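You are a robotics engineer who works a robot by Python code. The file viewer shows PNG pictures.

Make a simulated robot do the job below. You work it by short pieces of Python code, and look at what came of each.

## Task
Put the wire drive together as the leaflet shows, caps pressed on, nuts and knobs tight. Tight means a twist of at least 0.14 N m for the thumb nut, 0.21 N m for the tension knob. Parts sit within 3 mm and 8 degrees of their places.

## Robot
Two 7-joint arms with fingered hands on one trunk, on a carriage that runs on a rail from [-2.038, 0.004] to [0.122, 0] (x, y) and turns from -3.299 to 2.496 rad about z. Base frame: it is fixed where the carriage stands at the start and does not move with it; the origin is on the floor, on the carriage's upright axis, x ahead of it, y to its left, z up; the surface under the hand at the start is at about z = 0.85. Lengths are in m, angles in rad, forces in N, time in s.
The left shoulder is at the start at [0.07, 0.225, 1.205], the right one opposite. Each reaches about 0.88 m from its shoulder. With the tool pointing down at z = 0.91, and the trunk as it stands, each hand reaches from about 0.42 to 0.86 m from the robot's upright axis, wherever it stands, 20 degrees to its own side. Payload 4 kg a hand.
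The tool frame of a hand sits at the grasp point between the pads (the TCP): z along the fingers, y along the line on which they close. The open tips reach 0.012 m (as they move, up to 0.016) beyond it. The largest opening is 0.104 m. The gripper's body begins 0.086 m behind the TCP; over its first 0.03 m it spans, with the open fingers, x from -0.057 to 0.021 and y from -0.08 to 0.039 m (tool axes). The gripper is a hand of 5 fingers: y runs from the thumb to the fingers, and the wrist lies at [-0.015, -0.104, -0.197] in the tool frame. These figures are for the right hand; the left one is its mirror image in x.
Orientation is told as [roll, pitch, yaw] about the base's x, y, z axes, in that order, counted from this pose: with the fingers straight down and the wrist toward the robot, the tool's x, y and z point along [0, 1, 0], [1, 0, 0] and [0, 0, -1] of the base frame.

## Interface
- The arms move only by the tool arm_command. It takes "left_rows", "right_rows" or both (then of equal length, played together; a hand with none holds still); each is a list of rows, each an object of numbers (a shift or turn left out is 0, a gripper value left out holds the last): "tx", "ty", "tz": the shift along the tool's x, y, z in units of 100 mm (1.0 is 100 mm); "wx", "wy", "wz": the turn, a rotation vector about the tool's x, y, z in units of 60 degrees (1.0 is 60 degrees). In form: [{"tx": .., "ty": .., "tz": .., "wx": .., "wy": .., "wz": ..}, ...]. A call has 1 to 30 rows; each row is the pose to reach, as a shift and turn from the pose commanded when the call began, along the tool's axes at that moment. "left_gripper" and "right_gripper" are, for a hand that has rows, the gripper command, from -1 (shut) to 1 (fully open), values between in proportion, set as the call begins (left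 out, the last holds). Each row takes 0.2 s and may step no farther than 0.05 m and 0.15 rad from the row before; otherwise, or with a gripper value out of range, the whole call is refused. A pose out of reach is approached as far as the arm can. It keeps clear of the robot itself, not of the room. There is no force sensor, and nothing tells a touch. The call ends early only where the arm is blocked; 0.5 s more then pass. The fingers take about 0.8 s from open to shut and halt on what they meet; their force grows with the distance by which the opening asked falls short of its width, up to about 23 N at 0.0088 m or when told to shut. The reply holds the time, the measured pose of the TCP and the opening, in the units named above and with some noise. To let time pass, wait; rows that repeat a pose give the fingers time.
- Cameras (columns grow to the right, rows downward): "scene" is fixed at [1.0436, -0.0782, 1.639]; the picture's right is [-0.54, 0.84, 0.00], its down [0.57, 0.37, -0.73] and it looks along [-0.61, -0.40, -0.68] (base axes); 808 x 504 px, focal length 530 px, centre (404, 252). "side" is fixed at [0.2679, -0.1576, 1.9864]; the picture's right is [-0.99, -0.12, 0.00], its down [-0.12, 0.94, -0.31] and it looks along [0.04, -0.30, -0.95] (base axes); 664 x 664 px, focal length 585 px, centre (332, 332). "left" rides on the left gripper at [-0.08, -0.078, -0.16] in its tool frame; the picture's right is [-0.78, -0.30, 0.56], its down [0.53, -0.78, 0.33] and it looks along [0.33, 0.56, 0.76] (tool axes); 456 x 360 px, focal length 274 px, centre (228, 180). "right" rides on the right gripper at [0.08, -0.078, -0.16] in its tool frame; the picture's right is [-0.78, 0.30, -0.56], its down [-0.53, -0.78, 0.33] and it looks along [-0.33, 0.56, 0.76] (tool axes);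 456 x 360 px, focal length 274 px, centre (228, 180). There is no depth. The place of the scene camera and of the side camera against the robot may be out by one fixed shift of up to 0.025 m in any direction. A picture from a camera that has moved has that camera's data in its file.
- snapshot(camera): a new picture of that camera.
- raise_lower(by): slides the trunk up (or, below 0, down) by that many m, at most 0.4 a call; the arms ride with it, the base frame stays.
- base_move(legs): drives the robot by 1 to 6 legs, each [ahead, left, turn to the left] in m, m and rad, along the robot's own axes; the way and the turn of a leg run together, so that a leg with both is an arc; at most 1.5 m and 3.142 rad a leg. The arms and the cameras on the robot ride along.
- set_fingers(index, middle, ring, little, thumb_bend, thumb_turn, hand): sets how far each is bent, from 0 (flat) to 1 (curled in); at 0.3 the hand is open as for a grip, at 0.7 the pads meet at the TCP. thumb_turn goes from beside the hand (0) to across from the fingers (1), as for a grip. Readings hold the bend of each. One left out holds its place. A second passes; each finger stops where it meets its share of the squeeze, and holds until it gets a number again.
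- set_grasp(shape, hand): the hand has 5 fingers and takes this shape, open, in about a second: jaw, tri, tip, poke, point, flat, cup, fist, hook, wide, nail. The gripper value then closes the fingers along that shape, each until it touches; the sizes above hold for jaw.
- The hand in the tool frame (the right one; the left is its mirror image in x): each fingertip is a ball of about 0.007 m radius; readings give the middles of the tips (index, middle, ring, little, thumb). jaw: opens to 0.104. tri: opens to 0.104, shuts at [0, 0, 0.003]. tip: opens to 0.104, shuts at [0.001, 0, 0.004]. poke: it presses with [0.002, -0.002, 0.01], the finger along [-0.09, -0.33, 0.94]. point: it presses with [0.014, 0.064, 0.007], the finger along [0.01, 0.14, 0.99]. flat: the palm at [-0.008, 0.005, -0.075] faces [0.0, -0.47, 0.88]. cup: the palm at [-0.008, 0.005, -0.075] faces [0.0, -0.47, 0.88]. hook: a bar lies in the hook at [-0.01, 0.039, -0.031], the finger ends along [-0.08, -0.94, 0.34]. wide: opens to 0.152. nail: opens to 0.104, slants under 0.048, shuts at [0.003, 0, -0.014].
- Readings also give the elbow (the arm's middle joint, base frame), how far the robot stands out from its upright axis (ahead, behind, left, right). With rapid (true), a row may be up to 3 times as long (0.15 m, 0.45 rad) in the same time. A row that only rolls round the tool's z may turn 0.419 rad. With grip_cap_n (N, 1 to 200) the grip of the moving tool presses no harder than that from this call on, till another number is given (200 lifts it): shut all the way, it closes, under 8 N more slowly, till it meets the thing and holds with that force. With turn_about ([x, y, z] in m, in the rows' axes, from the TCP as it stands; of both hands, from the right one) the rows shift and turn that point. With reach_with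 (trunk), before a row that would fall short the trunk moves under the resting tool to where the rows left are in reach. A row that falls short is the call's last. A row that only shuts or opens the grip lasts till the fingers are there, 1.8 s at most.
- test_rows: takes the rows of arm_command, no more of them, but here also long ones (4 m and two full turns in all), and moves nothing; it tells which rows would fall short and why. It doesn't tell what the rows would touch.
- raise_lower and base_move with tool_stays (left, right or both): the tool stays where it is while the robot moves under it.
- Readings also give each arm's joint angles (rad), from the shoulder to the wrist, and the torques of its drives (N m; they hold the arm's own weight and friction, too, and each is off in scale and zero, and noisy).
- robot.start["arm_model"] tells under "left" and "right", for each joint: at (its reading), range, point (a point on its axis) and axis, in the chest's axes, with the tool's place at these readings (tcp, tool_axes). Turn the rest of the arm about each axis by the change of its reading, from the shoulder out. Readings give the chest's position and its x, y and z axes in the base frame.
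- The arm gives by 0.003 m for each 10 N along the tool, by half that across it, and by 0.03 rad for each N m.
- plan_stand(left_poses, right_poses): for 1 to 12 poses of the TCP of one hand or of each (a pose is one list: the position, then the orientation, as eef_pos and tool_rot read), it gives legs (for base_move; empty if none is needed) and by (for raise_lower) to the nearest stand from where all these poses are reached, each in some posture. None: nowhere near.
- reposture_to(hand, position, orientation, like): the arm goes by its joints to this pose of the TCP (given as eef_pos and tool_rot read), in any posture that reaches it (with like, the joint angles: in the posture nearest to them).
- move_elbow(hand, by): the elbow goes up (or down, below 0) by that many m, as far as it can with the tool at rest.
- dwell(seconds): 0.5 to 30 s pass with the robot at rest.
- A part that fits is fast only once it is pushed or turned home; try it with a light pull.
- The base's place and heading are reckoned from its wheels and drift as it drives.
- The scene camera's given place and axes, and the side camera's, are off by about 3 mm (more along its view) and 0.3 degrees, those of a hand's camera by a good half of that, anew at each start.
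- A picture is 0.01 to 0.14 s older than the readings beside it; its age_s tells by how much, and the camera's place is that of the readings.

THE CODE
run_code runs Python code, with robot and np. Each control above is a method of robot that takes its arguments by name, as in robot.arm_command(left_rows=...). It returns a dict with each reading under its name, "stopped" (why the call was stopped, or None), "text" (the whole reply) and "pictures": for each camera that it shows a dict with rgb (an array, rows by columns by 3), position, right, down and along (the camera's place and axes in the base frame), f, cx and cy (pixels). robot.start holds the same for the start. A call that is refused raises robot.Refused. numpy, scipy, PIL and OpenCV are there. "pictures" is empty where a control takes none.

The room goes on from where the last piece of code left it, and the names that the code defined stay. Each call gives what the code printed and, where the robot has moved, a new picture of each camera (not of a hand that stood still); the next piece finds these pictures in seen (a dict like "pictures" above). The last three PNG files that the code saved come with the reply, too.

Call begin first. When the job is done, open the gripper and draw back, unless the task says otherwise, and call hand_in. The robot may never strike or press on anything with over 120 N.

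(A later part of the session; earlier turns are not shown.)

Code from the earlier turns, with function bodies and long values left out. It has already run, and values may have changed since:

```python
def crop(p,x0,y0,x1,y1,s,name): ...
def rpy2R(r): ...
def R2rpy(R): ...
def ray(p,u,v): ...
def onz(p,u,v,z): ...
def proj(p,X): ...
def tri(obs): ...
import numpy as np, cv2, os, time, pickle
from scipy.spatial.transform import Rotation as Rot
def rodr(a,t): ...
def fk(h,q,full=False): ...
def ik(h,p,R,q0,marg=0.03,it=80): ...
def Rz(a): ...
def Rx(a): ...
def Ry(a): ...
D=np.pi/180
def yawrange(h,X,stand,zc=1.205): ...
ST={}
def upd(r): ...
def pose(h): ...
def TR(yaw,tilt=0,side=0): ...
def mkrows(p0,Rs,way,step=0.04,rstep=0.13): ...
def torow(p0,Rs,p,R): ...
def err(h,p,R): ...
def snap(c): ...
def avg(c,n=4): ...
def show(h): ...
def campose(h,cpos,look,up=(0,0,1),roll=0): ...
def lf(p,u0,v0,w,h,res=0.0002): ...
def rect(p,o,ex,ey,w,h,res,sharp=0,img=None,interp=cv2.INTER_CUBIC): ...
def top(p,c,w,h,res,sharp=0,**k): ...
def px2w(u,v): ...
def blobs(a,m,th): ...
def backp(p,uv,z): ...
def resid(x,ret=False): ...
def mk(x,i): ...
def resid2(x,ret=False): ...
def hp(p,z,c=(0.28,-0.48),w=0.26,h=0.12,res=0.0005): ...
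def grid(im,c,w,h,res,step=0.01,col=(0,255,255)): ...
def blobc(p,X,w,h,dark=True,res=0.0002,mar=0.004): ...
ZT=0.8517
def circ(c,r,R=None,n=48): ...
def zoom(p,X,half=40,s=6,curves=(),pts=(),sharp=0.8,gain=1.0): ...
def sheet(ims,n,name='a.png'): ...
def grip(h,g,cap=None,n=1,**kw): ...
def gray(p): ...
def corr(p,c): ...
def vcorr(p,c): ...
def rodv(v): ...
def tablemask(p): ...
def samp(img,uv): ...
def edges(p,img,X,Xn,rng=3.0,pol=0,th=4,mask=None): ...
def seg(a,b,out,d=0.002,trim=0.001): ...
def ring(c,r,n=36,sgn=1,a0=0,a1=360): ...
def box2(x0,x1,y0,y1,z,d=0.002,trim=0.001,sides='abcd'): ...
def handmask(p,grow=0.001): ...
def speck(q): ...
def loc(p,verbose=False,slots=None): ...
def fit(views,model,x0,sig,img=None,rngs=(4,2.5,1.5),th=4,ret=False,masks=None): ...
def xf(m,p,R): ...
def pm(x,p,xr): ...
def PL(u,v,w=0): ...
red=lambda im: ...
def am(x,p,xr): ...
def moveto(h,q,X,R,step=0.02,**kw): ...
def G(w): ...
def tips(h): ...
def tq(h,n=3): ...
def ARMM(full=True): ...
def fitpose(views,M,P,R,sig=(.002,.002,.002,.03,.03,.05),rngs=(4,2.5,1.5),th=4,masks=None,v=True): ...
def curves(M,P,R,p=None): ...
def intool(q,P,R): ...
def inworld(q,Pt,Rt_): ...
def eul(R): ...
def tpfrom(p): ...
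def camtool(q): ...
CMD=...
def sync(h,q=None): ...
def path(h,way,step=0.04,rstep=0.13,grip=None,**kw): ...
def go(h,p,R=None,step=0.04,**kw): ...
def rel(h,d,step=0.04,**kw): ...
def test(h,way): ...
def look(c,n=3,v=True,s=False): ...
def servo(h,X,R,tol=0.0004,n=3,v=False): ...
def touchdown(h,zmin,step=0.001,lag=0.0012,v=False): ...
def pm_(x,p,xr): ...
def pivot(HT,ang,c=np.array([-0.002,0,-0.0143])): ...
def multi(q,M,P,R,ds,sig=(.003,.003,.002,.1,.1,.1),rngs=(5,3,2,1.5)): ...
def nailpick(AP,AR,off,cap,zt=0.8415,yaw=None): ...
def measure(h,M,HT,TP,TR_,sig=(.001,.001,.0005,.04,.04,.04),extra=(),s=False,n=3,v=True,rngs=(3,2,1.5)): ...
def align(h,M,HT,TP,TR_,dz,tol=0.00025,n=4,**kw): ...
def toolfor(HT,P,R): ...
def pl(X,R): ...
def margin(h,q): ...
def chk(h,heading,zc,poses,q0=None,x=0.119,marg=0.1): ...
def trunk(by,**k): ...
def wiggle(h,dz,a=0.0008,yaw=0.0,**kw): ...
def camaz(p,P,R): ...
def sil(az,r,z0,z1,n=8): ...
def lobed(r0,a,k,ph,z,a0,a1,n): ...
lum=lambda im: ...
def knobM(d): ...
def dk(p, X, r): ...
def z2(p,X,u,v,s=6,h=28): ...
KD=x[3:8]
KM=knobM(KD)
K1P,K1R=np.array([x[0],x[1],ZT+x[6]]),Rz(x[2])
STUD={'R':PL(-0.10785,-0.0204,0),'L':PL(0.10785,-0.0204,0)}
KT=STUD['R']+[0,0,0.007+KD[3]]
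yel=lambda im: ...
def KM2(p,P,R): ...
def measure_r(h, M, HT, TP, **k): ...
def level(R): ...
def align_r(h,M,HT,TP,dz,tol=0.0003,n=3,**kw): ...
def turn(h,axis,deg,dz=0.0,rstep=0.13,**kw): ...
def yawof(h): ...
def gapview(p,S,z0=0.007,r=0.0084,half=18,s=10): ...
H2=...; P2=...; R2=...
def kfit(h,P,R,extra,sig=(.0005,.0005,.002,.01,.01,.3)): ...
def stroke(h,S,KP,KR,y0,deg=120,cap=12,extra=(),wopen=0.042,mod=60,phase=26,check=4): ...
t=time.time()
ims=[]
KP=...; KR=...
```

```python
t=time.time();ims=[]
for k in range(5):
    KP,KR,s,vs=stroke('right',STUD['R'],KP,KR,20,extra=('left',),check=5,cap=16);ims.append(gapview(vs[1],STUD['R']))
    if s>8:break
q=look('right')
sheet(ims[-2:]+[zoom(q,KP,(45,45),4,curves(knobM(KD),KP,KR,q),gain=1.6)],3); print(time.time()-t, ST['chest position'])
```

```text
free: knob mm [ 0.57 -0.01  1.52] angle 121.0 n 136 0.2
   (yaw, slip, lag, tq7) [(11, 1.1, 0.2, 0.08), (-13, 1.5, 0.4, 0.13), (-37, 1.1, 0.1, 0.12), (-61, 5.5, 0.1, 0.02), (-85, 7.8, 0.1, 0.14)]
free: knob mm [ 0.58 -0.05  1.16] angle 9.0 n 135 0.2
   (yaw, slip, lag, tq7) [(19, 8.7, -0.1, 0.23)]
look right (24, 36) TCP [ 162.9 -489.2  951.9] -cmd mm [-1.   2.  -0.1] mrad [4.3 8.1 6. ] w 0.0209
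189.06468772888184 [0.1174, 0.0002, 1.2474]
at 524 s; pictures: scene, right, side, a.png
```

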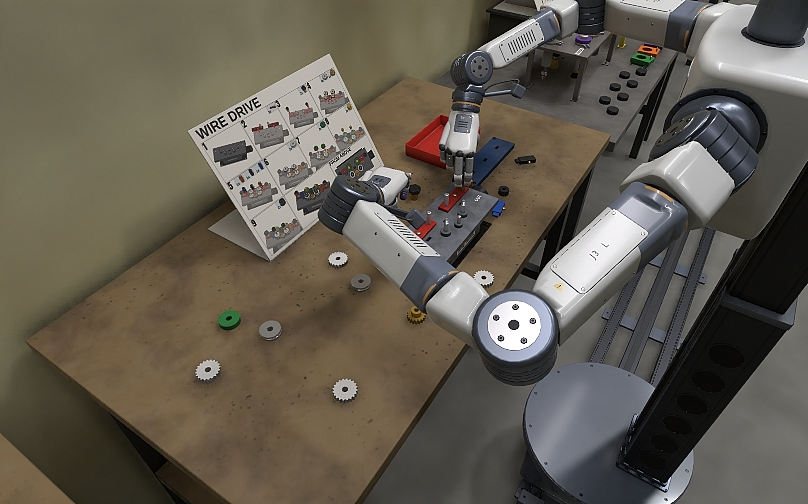

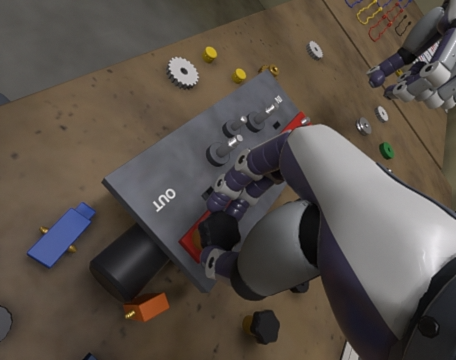

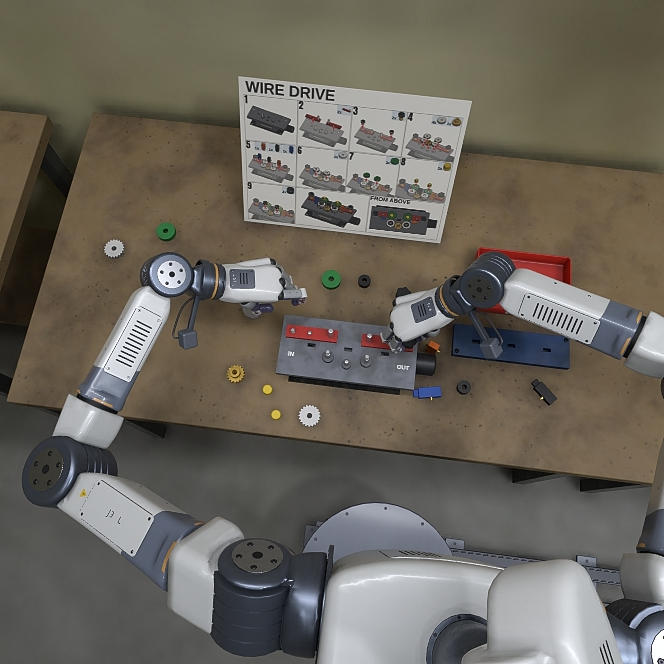

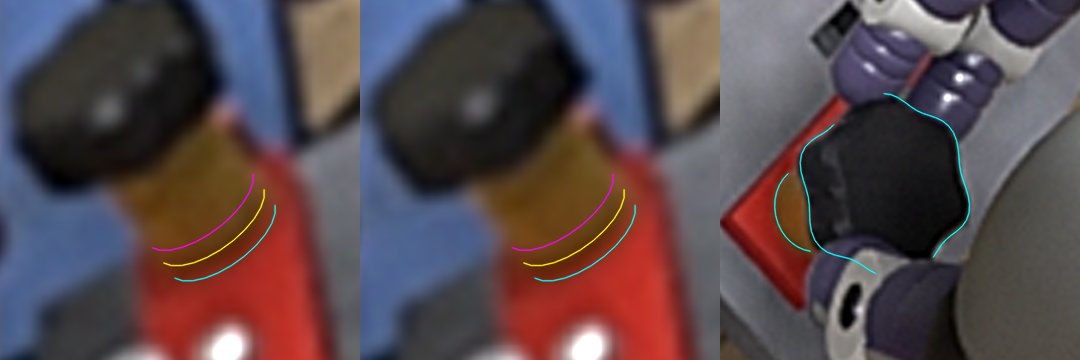

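```python
def tighten(h,S,KP,KR,M,n,deg=8,stop=0.36,base=0.04,sg=1):
    q=look(h,2,False);P,R=fitpose(q,M,KP,KR,sig=(.0005,.0005,.0005,.01,.01,.15),v=False,rngs=(3,2,1.5))
    for i in range(n):
        turn(h,S,-deg);T=tq(h,3)
        q=look(h,2,False);P,R=fitpose(q,M,KP,Rz(-deg/2*D)@level(R),sig=(.0005,.0005,.0005,.01,.01,.15),v=False,rngs=(3,2,1.5));pt,Rt=camtool(q)
        print('yaw',round(yawof(h),1),'part',eul(R)[2],'tq',np.round(T,2),'tcp-cmd',np.round((pt-CMD[h][0])*1e3,1),np.round(Rot.from_matrix(Rt@CMD[h][1].T).as_rotvec()*1e3,1),ST[h+'_gripper_width'])
        if sg*(T[6]-base)>stop:break
    return q,P,R
grip('right',-1,cap=200,n=2);print(tq('right'),tips('right'))
q,P2,KR=tighten('right',STUD['R'],KP,KR,knobM(KD),4);print(tips('right'))
sheet([zoom(q,KP,(55,55),4,curves(knobM(KD),KP,KR,q),gain=1.6)],1)
```

```text
[22.0333 -0.4367  7.2267 -0.3     0.23    0.9733  0.1767] [[7.9, 17.3, 3.1], [-8.8, 18.2, 3.8], [-25.5, -4.5, -65.0], [-36.1, -5.6, -71.7], [-0.6, -18.2, 3.2]]
yaw 11.0 part -17.6 tq [21.92  0.42  7.35 -0.7   0.06  0.92  0.18] tcp-cmd [-0.6  1.3  0. ] [-0.8  3.1 10.9] 0.0197
yaw 3.0 part -25.2 tq [19.51  0.54  5.78 -0.69 -0.05  0.51  0.26] tcp-cmd [-0.6  1.5 -0.2] [-2.2  5.8 14. ] 0.0196
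yaw -5.0 part -31.7 tq [19.53  0.67  6.05 -1.01 -0.18  0.61  0.21] tcp-cmd [ 0.   1.4 -0.1] [ 0.9  5.3 11.3] 0.0195
yaw -13.0 part -37.2 tq [19.37  0.06  5.55 -0.74  0.13  0.4   0.34] tcp-cmd [ 0.1  0.7 -0. ] [ 2.2  4.9 13.3] 0.0188
[[9.1, 16.9, 3.4], [-8.7, 18.7, 3.9], [-25.5, -4.5, -65.0], [-36.1, -5.6, -71.7], [-0.4, -18.9, 2.5]]
at 535 s; pictures: scene, right, side, a.png
```

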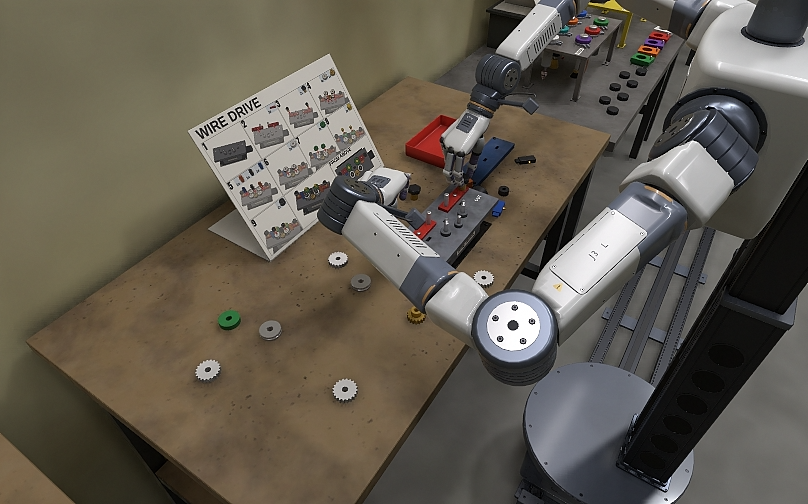

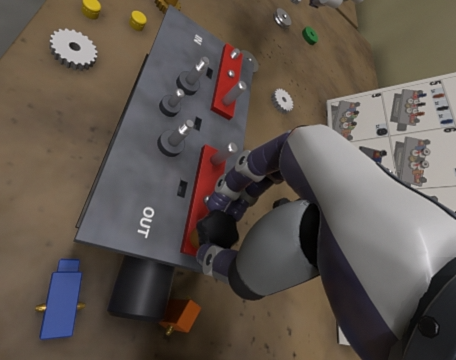

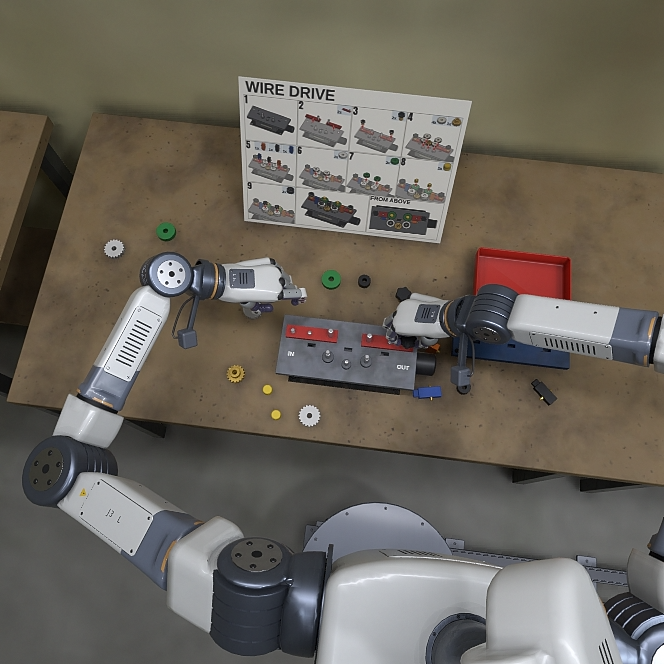

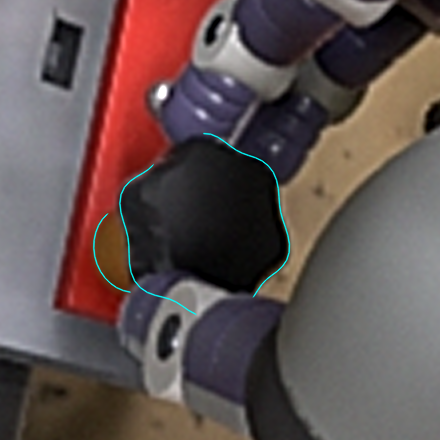

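```python
q,P2,KR=tighten('right',STUD['R'],KP,KR,knobM(KD),3,stop=0.38);print(tips('right'))
T1=tq('right',6);grip('right',G(0.042),n=3);T0=tq('right',6);print('loaded',T1,'free',T0)
def wrench(h,dT):
    q=np.array(ST[h+'_joint angles']);p,R,J,P=fk(h,q,True);Rc=np.array(ST['chest axes']).T
    sd=np.array([1,1,.6,.6,.12,.12,.03]);A=J.T/sd[:,None];pri=np.diag([1/5,1/5,1/8,1/.1,1/.1,1/2.])
    w=np.linalg.lstsq(np.vstack([A,pri]),np.r_[dT/sd,np.zeros(6)],rcond=None)[0];return Rc@w[:3],Rc@w[3:]
print(wrench('right',T1-T0))
q=look('right');P,KR=fitpose(q,knobM(KD),KP,KR,sig=(.0005,.0005,.0005,.01,.01,.15));print(eul(KR))
KANG={'R':eul(KR)[2]}
```

```text
yaw -21.0 part -37.0 tq [17.81 -1.63  5.86  0.74  0.52  0.75  0.36] tcp-cmd [-1.8 -2.  -0.4] [-4.4  6.6  6.4] 0.0195
yaw -29.0 part -37.8 tq [17.94 -1.51  6.16  0.8   0.38  0.75  0.38] tcp-cmd [-1.9 -0.8 -0.5] [-1.9  9.7  6.6] 0.019
yaw -37.0 part -38.8 tq [17.85 -1.66  6.34  0.44  0.4   0.74  0.41] tcp-cmd [-1.9 -1.5 -0.3] [-5.7  9.2 13.1] 0.0182
[[9.5, 16.3, 3.3], [-7.9, 16.7, 4.5], [-25.5, -4.5, -65.0], [-36.1, -5.6, -71.7], [-1.9, -17.5, 2.1]]
loaded [17.5467 -1.4967  6.36    1.035   0.3617  0.7567  0.445 ] free [19.1017 -0.5467  6.3183 -0.1683 -0.395   0.57    0.0767]
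(array([ 0.4842,  3.7182, -0.3021]), array([ 0.0225,  0.0045, -0.3393]))
look right (19, 100) TCP [ 162.9 -490.8  951.8] -cmd mm [-1.   0.4 -0.1] mrad [-3.4  9.5  2.7] w 0.0417
 fit n 53 med px 0.18 d mm [0.14 0.1  0.04] deg [-0.1  0.3  0.7] sd [0.09 0.19 0.28] [0.2 0.3 0.7]
[  0.3   0.6 -38.1]
at 550 s; pictures: scene, right, side
```

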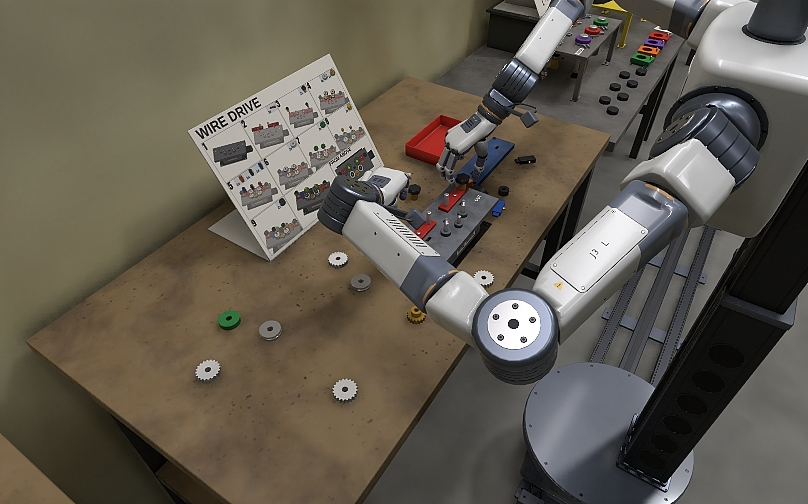

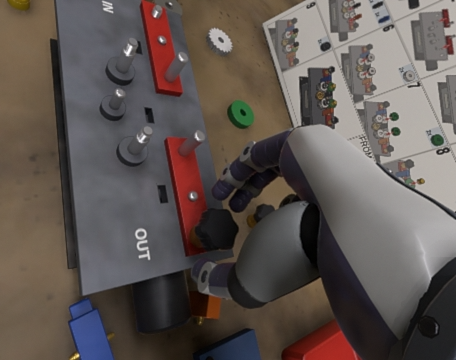

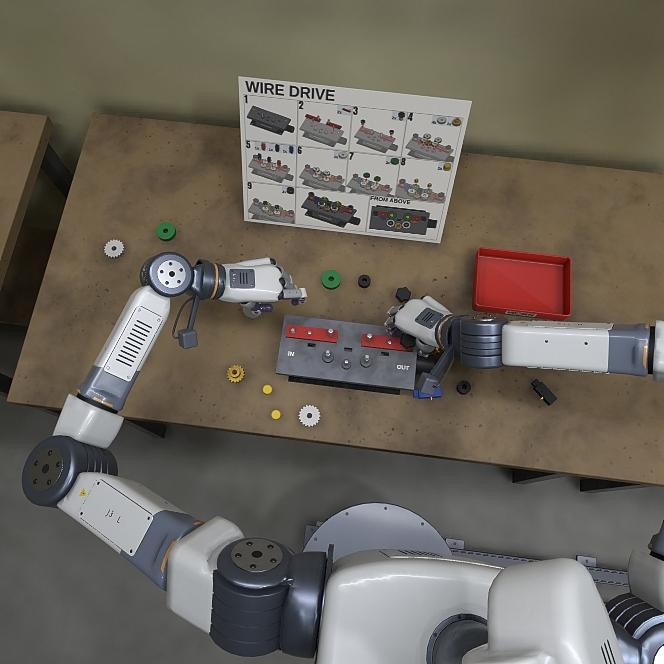

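```python
sync('right',q);rel('right',[0,0,0.07],0.015);go('right',(-0.08,-0.48,1.04),TR(-40));show('right')
sync('left',look('left',v=False));go('left',(0.42,-0.52,1.05),TR(-140));upd(robot.set_grasp(shape='tri',hand='left'))
HOLD='left'
Rg=TR(eul(K1R)[2]-150);Xg=K1P*[1,1,0]+[0,0,ZT+0.0302]
path('left',[([0.25,-0.58,1.03],Rg),(Xg+[0,0,0.12],Rg),(Xg+[0,0,0.03],Rg,0.02)],grip=G(0.040))
servo('left',Xg+[0,0,0.02],Rg,n=1)
go('left',Xg,Rg,0.007);q=servo('left',Xg,Rg,n=2);show('left')
P1,R1=fitpose(q,KM,K1P,K1R,sig=(.002,.002,.0003,.01,.01,.1));a=zoom(q,P1,(60,60),4,curves(KM,P1,R1,q),gain=1.6)
grip('left',-1,cap=6,n=4);print(tips('left'))
qg=look('left');P1,R1=fitpose(qg,KM,K1P,K1R,sig=(.002,.002,.0004,.05,.05,.1));print(eul(R1))
sheet([a,zoom(qg,P1,(60,60),4,curves(KM,P1,R1,qg),gain=1.6)],2)
```

```text
right [-0.0786 -0.4802  1.0392] [  0.1  -0.1 -39.8] w 0.0416 q [2.0, 1.115, -2.124, 2.108, 1.6, -0.693, 0.082] elbow [-0.4067, -0.2222, 1.3079]
servo left left over mm [-0.68 -0.43  0.46] (19, 18)
servo left left over mm [0.63 0.52 0.11] (17, 17)
left [ 0.1745 -0.6093  0.8813] [   0.1   -0.5 -132. ] w 0.0386 q [0.899, 0.49, -1.079, 1.513, 0.89, -1.004, 0.147] elbow [0.4846, -0.3205, 1.0603]
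 fit n 50 med px 0.20 d mm [-0.16  0.12 -0.19] deg [-0.5 -0.6  0.1] sd [0.08 0.17 0.25] [0.2 0.3 0.7]
[[-8.7, 19.2, 5.7], [9.5, 20.0, 3.6], [24.4, -6.4, -61.5], [35.7, -7.5, -67.3], [0.4, -19.4, 2.7]]
look left (18, 17) TCP [ 174.3 -610.1  881.8] -cmd mm [ 0.  -0.3  0. ] mrad [-1.5  0.9 -0.2] w 0.023
 fit n 32 med px 0.12 d mm [-1.56 -0.96  0.19] deg [-0.3 -2.2 -3.9] sd [0.14 0.23 0.35] [0.2 0.4 0.8]
[-0.9 -2.  14.5]
at 563 s; pictures: scene, right, left, side, a.png
```

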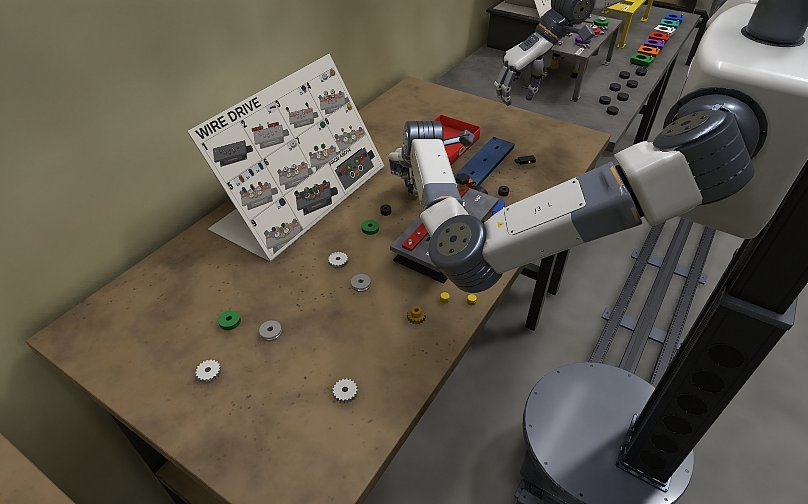

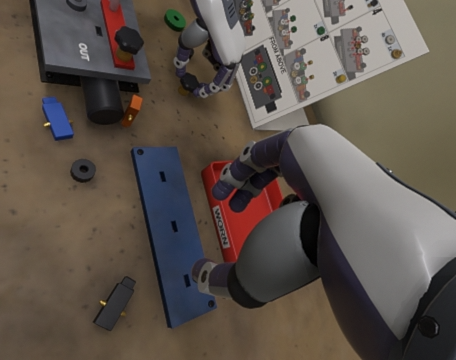

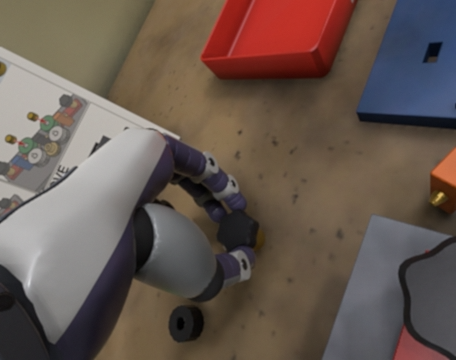

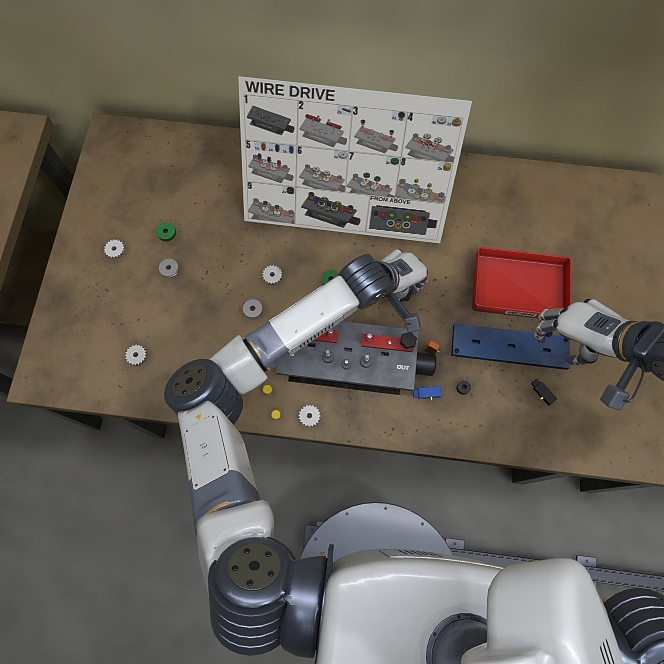

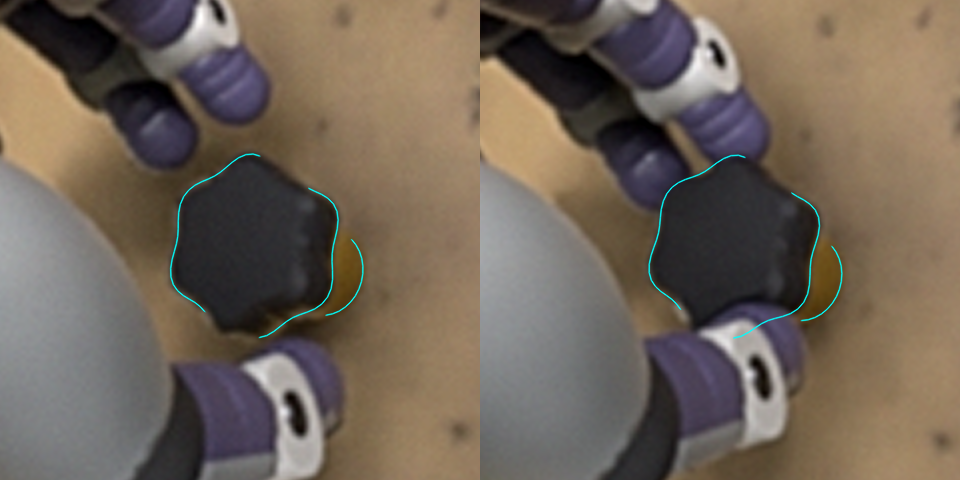

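```python
HT=intool(qg,P1,R1);grip('left',-1,cap=12,n=2);rel('left',[0,0,0.02],0.005)
q,P2,R2,HT=measure_r('left',KM,HT,K1P,sig=(.001,.001,.0005,.03,.03,.05),s=True)
KT=STUD['L']+[0,0,0.007+KD[3]];p_,R_=CMD['left']
print(test('left',[([p_[0],p_[1],1.01],R_),(KT+[0,0,0.05],TR(-45)),(KT,TR(-30)),(KT,TR(-90)),(KT,TR(-150)),(KT,TR(-190))]).split('\n')[0])
path('left',[([p_[0],p_[1],1.015],R_,0.02),([KT[0],KT[1],1.015],TR(-70),0.025),(KT+[0,0,0.016],TR(-50),0.01)])
go('right',(0.16,-0.52,1.03),TR(-12,-24),0.03);show('right');show('left')
qr=look('right',s=True)
kw=dict(extra=('right',),sig=(.001,.001,.0007,.02,.02,.05))
q,P2,R2,HT=align_r('left',KM2,HT,KT,0.012,n=2,**kw)
qr=look('right')
sheet([zoom(q,P2,(60,60),4,curves(KM2,P2,R2,q),gain=1.6),zoom(qr,P2-[0,0,.015],(40,40),6,curves(KM2,P2,R2,qr),gain=1.4)],2)
```

```text
part-target mm [-2.44 -1.21 19.16] tilt [-2.3  1. ] turn 13.9 | in tool [-0.7  0.7 -1.1] | tcp-cmd [0. 0. 0.] n 32 med 0.12 (20, 17)
every row is in reach
right [ 0.1586 -0.52    1.0298] [  0.4 -24.1 -12.1] w 0.0416 q [1.471, 0.639, -1.705, 1.775, 1.972, -0.391, -0.586] elbow [-0.299, -0.3511, 1.224]
left [ 0.3804 -0.4911  0.9686] [  0.1   0.2 -50.4] w 0.0233 q [0.757, 0.871, -0.92, 2.173, 0.478, -1.892, 1.585] elbow [0.5939, -0.2393, 1.0938]
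look right (42, 124) TCP [ 160.2 -521.  1030.6] -cmd mm [ 0.2 -1.   0.6] mrad [ 7.1 -0.8 -0.5] w 0.0416
part-target mm [ 1.02 -1.44 15.8 ] tilt [-1.  -2.7] turn 96.3 | in tool [-0.3  1.2  0.6] | tcp-cmd [0. 0. 0.] n 45 med 0.19 (23, 83)
part-target mm [-0.75  0.5  13.35] tilt [0.4 0.8] turn 96.1 | in tool [-1.   0.3 -1.3] | tcp-cmd [0. 0. 0.] n 49 med 0.12 (21, 81)
part-target mm [ 0.37  0.53 13.16] tilt [0.2 0.7] turn 94.6 | in tool [-0.4  0.1 -1.5] | tcp-cmd [0. 0. 0.] n 52 med 0.17 (21, 81)
look right (42, 125) TCP [ 159.7 -520.8 1030.4] -cmd mm [-0.5  0.2 -0.1] mrad [-0.3 -0.2 -1.9] w 0.0416
at 573 s; pictures: scene, right, left, side, a.png
```

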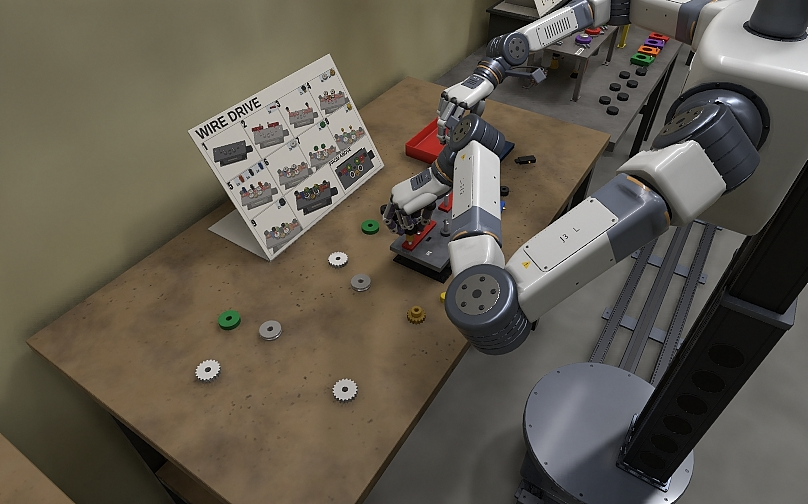

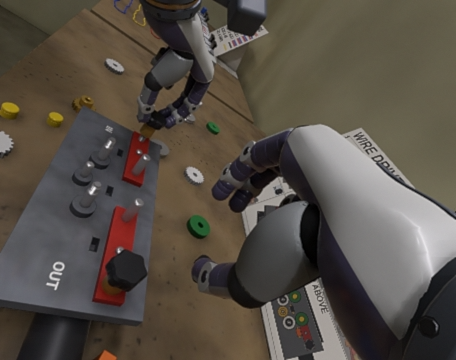

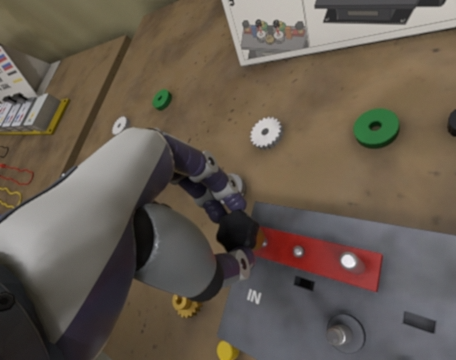

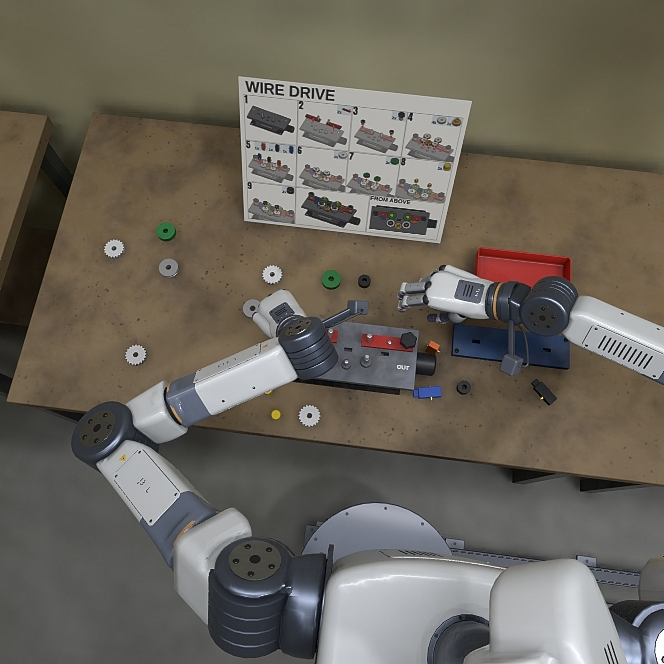

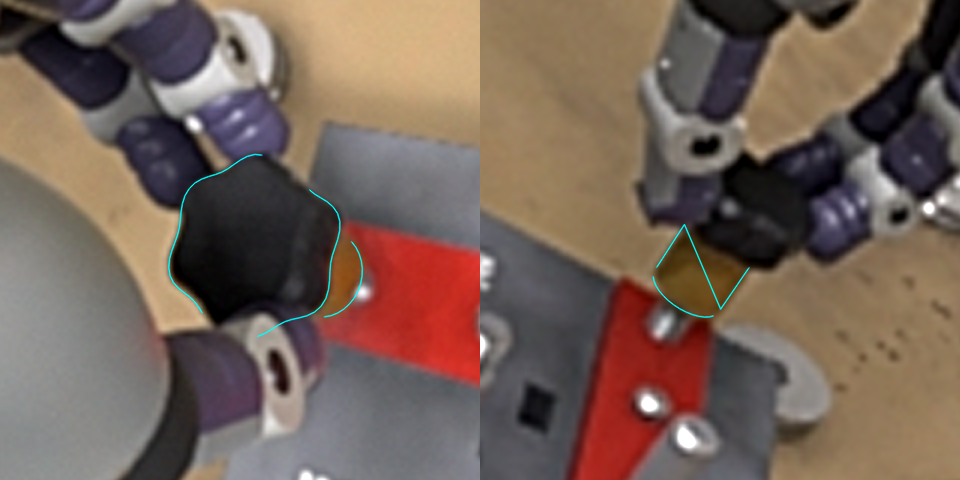

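```python
rel('left',[-0.0002,-0.0003,-0.003],0.002)
for dz in(0.002,0.002,0.002,0.001,0.001):
    wiggle('left',dz,0.0006);q,P2,R2,H2=measure_r('left',KM2,HT,KT,n=2,**kw)
    if camtool(q)[0][2]-CMD['left'][0][2]>0.0013:break
ims=[gapview(look('right',v=False),STUD['L'])]
if P2[2]-KT[2]<0.0078:
    for i in range(2):
        turn('left',STUD['L'],-68,-0.0002);q,P2,R2,H2=measure_r('left',KM2,H2,KT,n=2,extra=('right',),sig=(.001,.001,.001,.02,.02,.15))
    show('left');ims.append(gapview(look('right',v=False),STUD['L']))
    lag=camtool(q)[0][2]-CMD['left'][0][2]
    rel('left',[0,0,lag+0.0025],0.001);q,P2,R2,H2=measure_r('left',KM2,H2,KT,n=2,extra=('right',),sig=(.001,.001,.001,.02,.02,.15));ims.append(gapview(look('right',v=False),STUD['L']))
    rel('left',[0,0,-0.0025],0.001)
sheet(ims,3)
```

```text
part-target mm [-1.24 -0.07  8.47] tilt [0.7 1.1] turn 95.6 | in tool [-1.  -0.4 -2.1] | tcp-cmd [-0.6 -0.2 -0.3] n 50 med 0.16 (22, 79)
part-target mm [-0.46  0.46  6.57] tilt [0.6 1.1] turn 95.1 | in tool [-0.5 -0.6 -2.1] | tcp-cmd [-0.  -0.2 -0.2] n 51 med 0.14 (21, 79)
part-target mm [-0.49  0.28  6.69] tilt [0.9 0.7] turn 95.4 | in tool [-0.8 -0.6 -2.8] | tcp-cmd [ 0.1 -0.2  1.3] n 51 med 0.10 (21, 79)
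part-target mm [-0.5   0.56  6.61] tilt [0.7 1.4] turn 95.0 | in tool [-0.3 -0.6 -2.9] | tcp-cmd [-0.3 -0.3  2.1] n 49 med 0.12 (22, 79)
part-target mm [0.19 0.17 5.97] tilt [ 1.3 -0.1] turn 27.1 | in tool [-0.6  0.  -2.4] | tcp-cmd [0.1 0.  2.1] n 53 med 0.15 (23, 120)
part-target mm [-0.05 -0.29  5.26] tilt [-1.  -0.6] turn -41.2 | in tool [-1.1  0.7 -2. ] | tcp-cmd [ 0.4 -0.8  2. ] n 48 med 0.17 (16, 78)
left [ 0.3784 -0.4927  0.9563] [ -1.9  -0.9 174.1] w 0.0236 q [0.913, 1.002, -0.969, 1.604, 1.864, -1.388, -1.218] elbow [0.6199, -0.2339, 1.1465]
part-target mm [ 0.15 -0.09  5.66] tilt [-1.1 -0.2] turn -41.9 | in tool [-0.8  0.8 -2. ] | tcp-cmd [ 0.7 -0.3 -2.1] n 46 med 0.11 (17, 78)
at 586 s; pictures: scene, left, side, a.png
```

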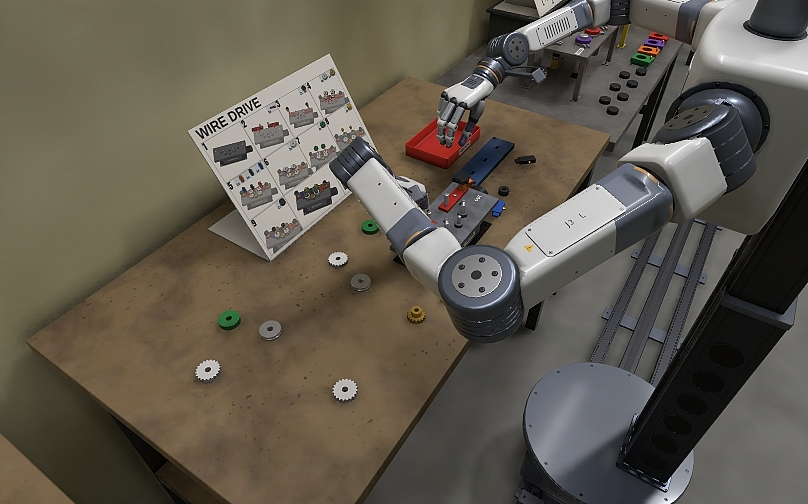

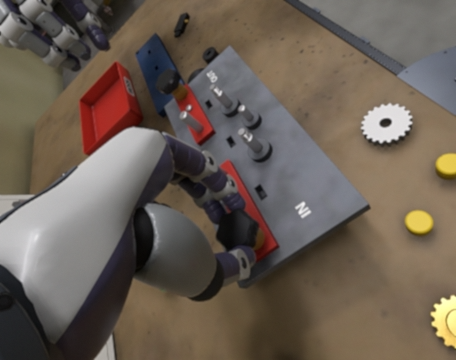

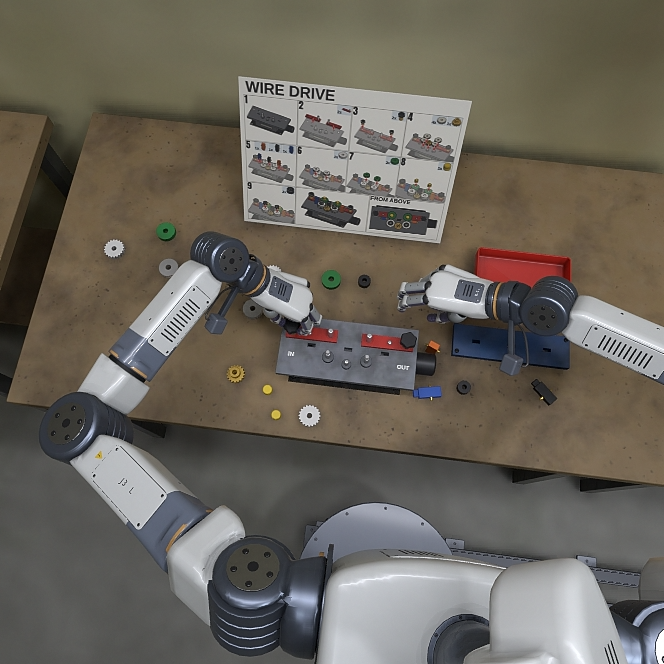

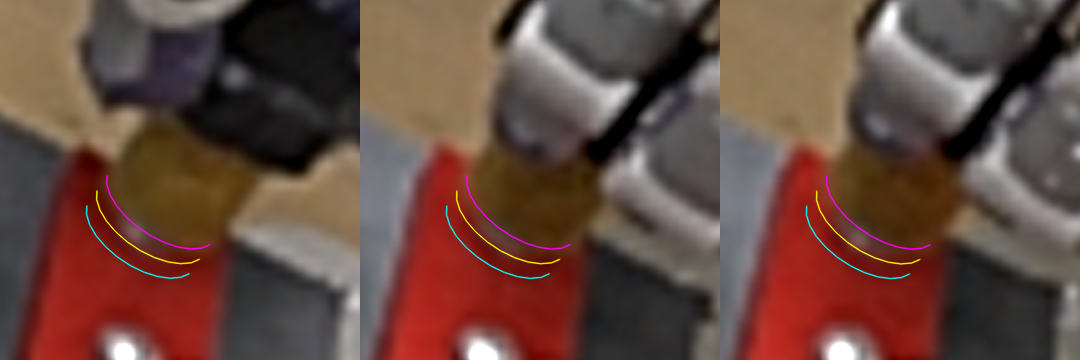

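```python
def yawof(h): return (R2rpy(CMD[h][1])[2]/D+260)%360-260
def stroke(h,S,KP,KR,y0,deg=120,cap=12,extra=(),wopen=0.042,mod=60,phase=30,check=1,M=None,zref=None,dzg=-0.001,slipmax=8):
    M=M or knobM(KD);zref=0.007+KD[3] if zref is None else zref
    grip(h,G(wopen),cap=cap,n=2);ph=eul(KR)[2]
    y=y0
    if mod: y=ph-phase;y+=mod*np.round((y0-y)/mod)
    X=np.array([S[0],S[1],KP[2]+dzg])
    p,R=CMD[h];go(h,[S[0],S[1],p[2]],TR(yawof(h)),0.004);turn(h,S,y-yawof(h),X[2]-p[2])
    q=look(h,2,False,True);vs=[q]+[look(c,2,False) for c in extra]
    KP,KR=fitpose(vs,M,[S[0],S[1],KP[2]-0.0004],Rz(ph*D),sig=(.0004,.0004,.0015,.005,.005,.2),v=False,rngs=(3,2,1.5));ph=eul(KR)[2]
    txt='mm %s angle %.1f n %d'%(np.round((KP-S-[0,0,zref])*1e3,1),ph,fit.info['n'])
    X[2]=KP[2]+dzg
    if np.linalg.norm(X-CMD[h][0])>0.0005: go(h,X,TR(y),0.004)
    grip(h,-1,cap=cap,n=3)
    P=np.array([S[0],S[1],KP[2]]);R=Rz(ph*D);log=[];s=0
    for i in range(check):
        turn(h,S,-deg/check,-0.0003/check)
        q=look(h,2,False);P,R=fitpose(q,M,[S[0],S[1],KP[2]],Rz((ph-deg*(i+1)/check+s)*D),sig=(.0005,.0005,.0005,.005,.005,.2),v=False,rngs=(3,2,1.5))
        s=(eul(R)[2]-(ph-deg*(i+1)/check)+180)%360-180;lag=camtool(q)[0][2]-CMD[h][0][2]
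        log.append((round(yawof(h)),round(float(s),1),round(float(lag*1e3),1),ST[h+'_joint torques'][6]))
        if s>slipmax:break
    print(txt,'(yaw,slip,lag,tq7)',log)
    return np.array([S[0],S[1],KP[2]]),R,s,vs
t=time.time();KP,KR=P2,R2
for k in range(9):
    KP,KR,s,vs=stroke('left',STUD['L'],KP,KR,-62,extra=('right',),check=1 if k<8 else 2)
    if s>8 or KP[2]-KT[2]<0.0019:break
print(time.time()-t,ST['left_elbow']);sheet([gapview(vs[1],STUD['L'])],1)
```

```text
mm [-0.3 -0.1  5.7] angle -42.3 n 132 (yaw,slip,lag,tq7) [(-192, -3.3, -0.2, 0.14)]
mm [-0.3 -0.   5.4] angle -165.1 n 134 (yaw,slip,lag,tq7) [(-196, 5.4, 0.0, -0.13)]
mm [-0.3 -0.   5. ] angle 79.8 n 128 (yaw,slip,lag,tq7) [(-190, 1.1, 0.4, 0.17)]
mm [-0.2 -0.1  4.4] angle -39.3 n 129 (yaw,slip,lag,tq7) [(-189, -0.1, 0.4, 0.11)]
mm [-0.2 -0.2  3.9] angle -159.4 n 131 (yaw,slip,lag,tq7) [(-189, 1.7, -0.7, 0.02)]
mm [-0.1 -0.2  3.4] angle 83.1 n 131 (yaw,slip,lag,tq7) [(-188, 2.9, 0.4, 0.0)]
mm [-0.3 -0.1  3.2] angle -33.5 n 130 (yaw,slip,lag,tq7) [(-184, 2.0, -0.4, 0.03)]
mm [-0.2 -0.1  2.7] angle -151.3 n 129 (yaw,slip,lag,tq7) [(-182, 5.7, -0.2, -0.12)]
mm [-0.2 -0.1  2.2] angle 93.3 n 125 (yaw,slip,lag,tq7) [(-116, 3.8, -0.5, 0.01), (-176, 1.3, -0.5, 0.07)]
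208.34807085990906 [0.6433, -0.221, 1.1789]
at 695 s; pictures: scene, left, side, a.png
```

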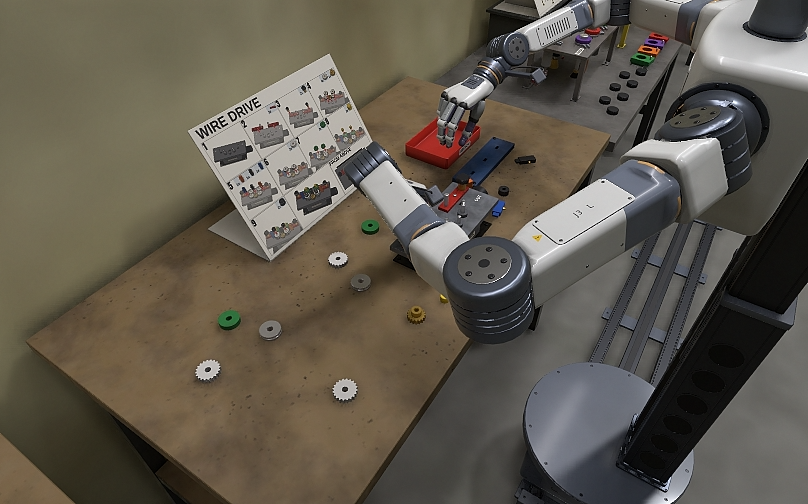

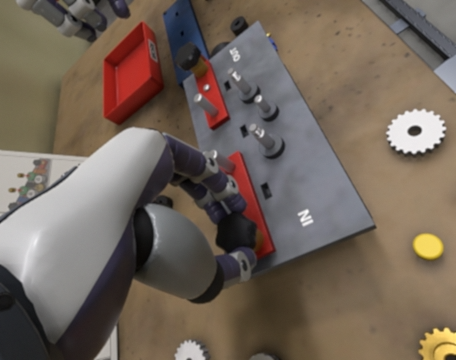

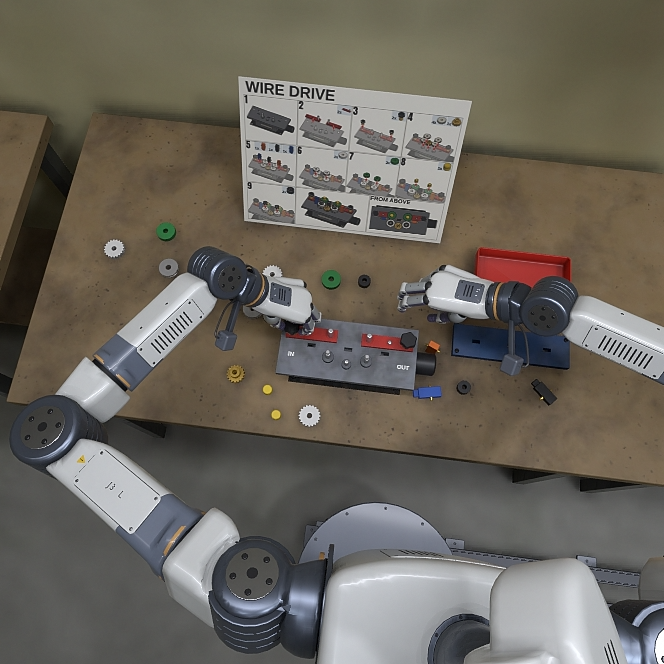

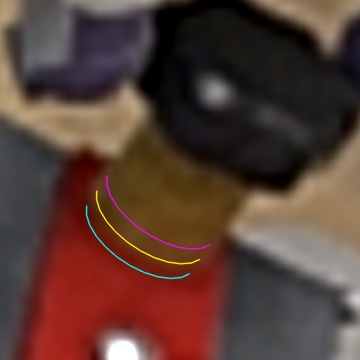

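```python
for k in range(4):
    KP,KR,s,vs=stroke('left',STUD['L'],KP,KR,-62,extra=('right',),check=5,cap=16,slipmax=10)
    if s>10:break
q=look('left');sheet([zoom(q,KP,(55,55),4,curves(knobM(KD),KP,KR,q),gain=1.6)],1)
```

```text
mm [-0.3 -0.1  2. ] angle -25.3 n 124 (yaw,slip,lag,tq7) [(-79, -1.5, -0.3, -0.06), (-103, -0.3, -0.3, 0.03), (-127, -0.5, -0.3, -0.01), (-151, -1.8, -0.3, 0.03), (-175, -2.1, -0.4, 0.04)]
mm [-0.2 -0.1  1.4] angle -148.1 n 131 (yaw,slip,lag,tq7) [(-81, 1.4, -0.4, 0.21), (-105, 0.8, -0.3, 0.06), (-129, 0.2, -0.7, 0.03), (-153, -0.4, -0.5, -0.01), (-177, 0.8, -0.4, 0.04)]
mm [-0.3 -0.1  1.1] angle 94.1 n 126 (yaw,slip,lag,tq7) [(-82, 11.1, -0.3, -0.03)]
look left (15, 83) TCP [ 378.9 -491.7  951.4] -cmd mm [-0.6  0.  -0.3] mrad [ 0.4 -6.6  6.4] w 0.0205
at 733 s; pictures: scene, left, side, a.png
```

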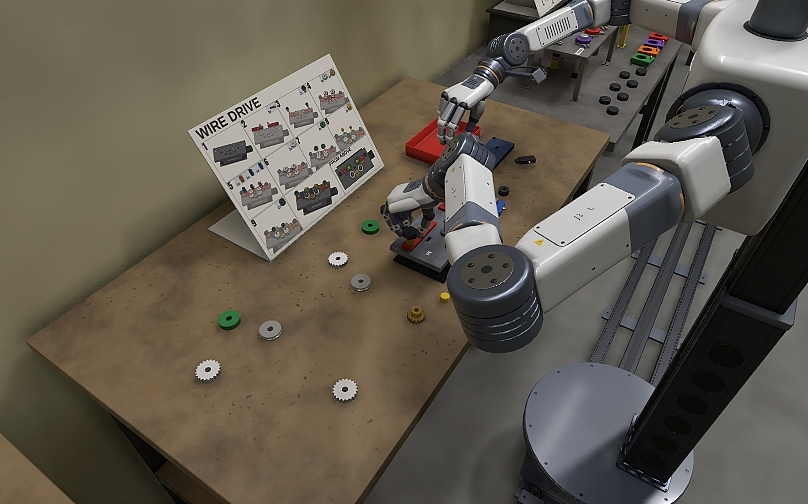

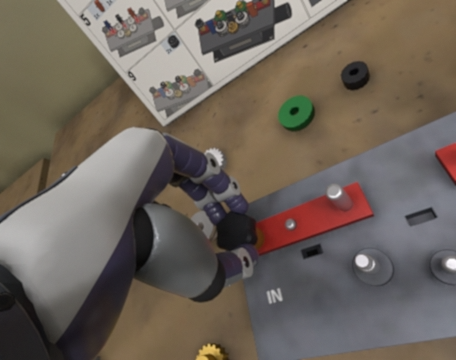

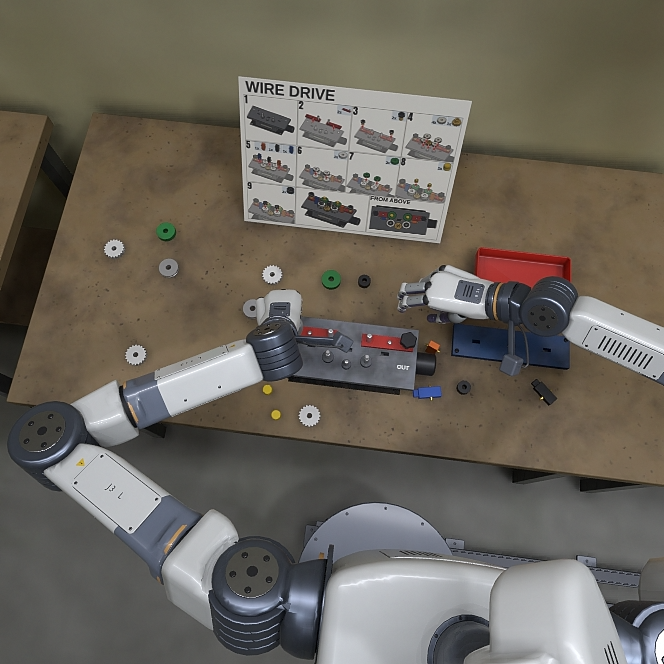

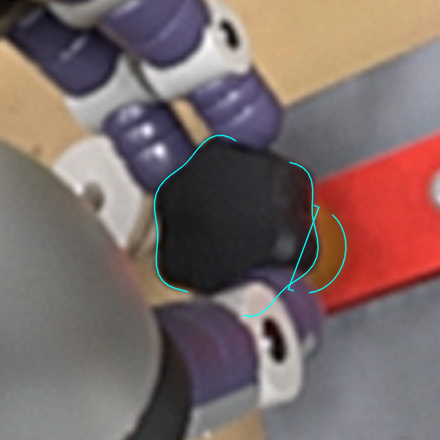

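```python
grip('left',-1,cap=200,n=2);print(tq('left'))
q,P2,KR=tighten('left',STUD['L'],KP,KR,knobM(KD),9,stop=0.36,base=0.04,sg=-1);print(tips('left'))
sheet([zoom(q,KP,(55,55),4,curves(knobM(KD),KP,KR,q),gain=1.6)],1)
```

```text
[12.6467  6.8067  5.93    1.1033 -1.0433 -0.44   -0.1167]
yaw -89.6 part 71.8 tq [12.7   7.05  5.7   0.74 -0.98 -0.24 -0.06] tcp-cmd [-1.3  0.3 -0.2] [-1.8 -4.3  5.8] 0.0187
yaw -97.6 part 64.0 tq [12.43  7.18  6.47  0.67 -1.06  0.01 -0.13] tcp-cmd [-1.8  0.7 -0.1] [-2.9 -4.3  7.2] 0.0186
yaw -105.6 part 57.2 tq [12.47  6.98  6.36  1.13 -0.86  0.28 -0.14] tcp-cmd [-2.1  1.1 -0.2] [3.8 0.6 9. ] 0.0186
yaw -113.6 part 49.6 tq [13.33  7.89  6.94  0.02 -1.16  0.08 -0.22] tcp-cmd [-1.7  1.3 -0.2] [4.4 2.9 9.3] 0.0186
yaw -121.6 part 43.1 tq [13.56  7.15  7.35 -0.09 -1.04  0.71 -0.23] tcp-cmd [-1.5  1.4 -0.3] [-1.2  0.3 12.1] 0.0186
yaw -129.6 part 37.9 tq [12.89  8.03  6.83 -0.6  -0.86  0.35 -0.33] tcp-cmd [-1.8  1.9 -0.2] [ 3.2 -2.  11.6] 0.0184
[[-8.3, 16.0, 4.0], [8.2, 17.0, 4.4], [24.3, -4.5, -65.6], [36.6, -6.0, -70.5], [-0.8, -18.2, 2.9]]
at 749 s; pictures: scene, left, side, a.png
```

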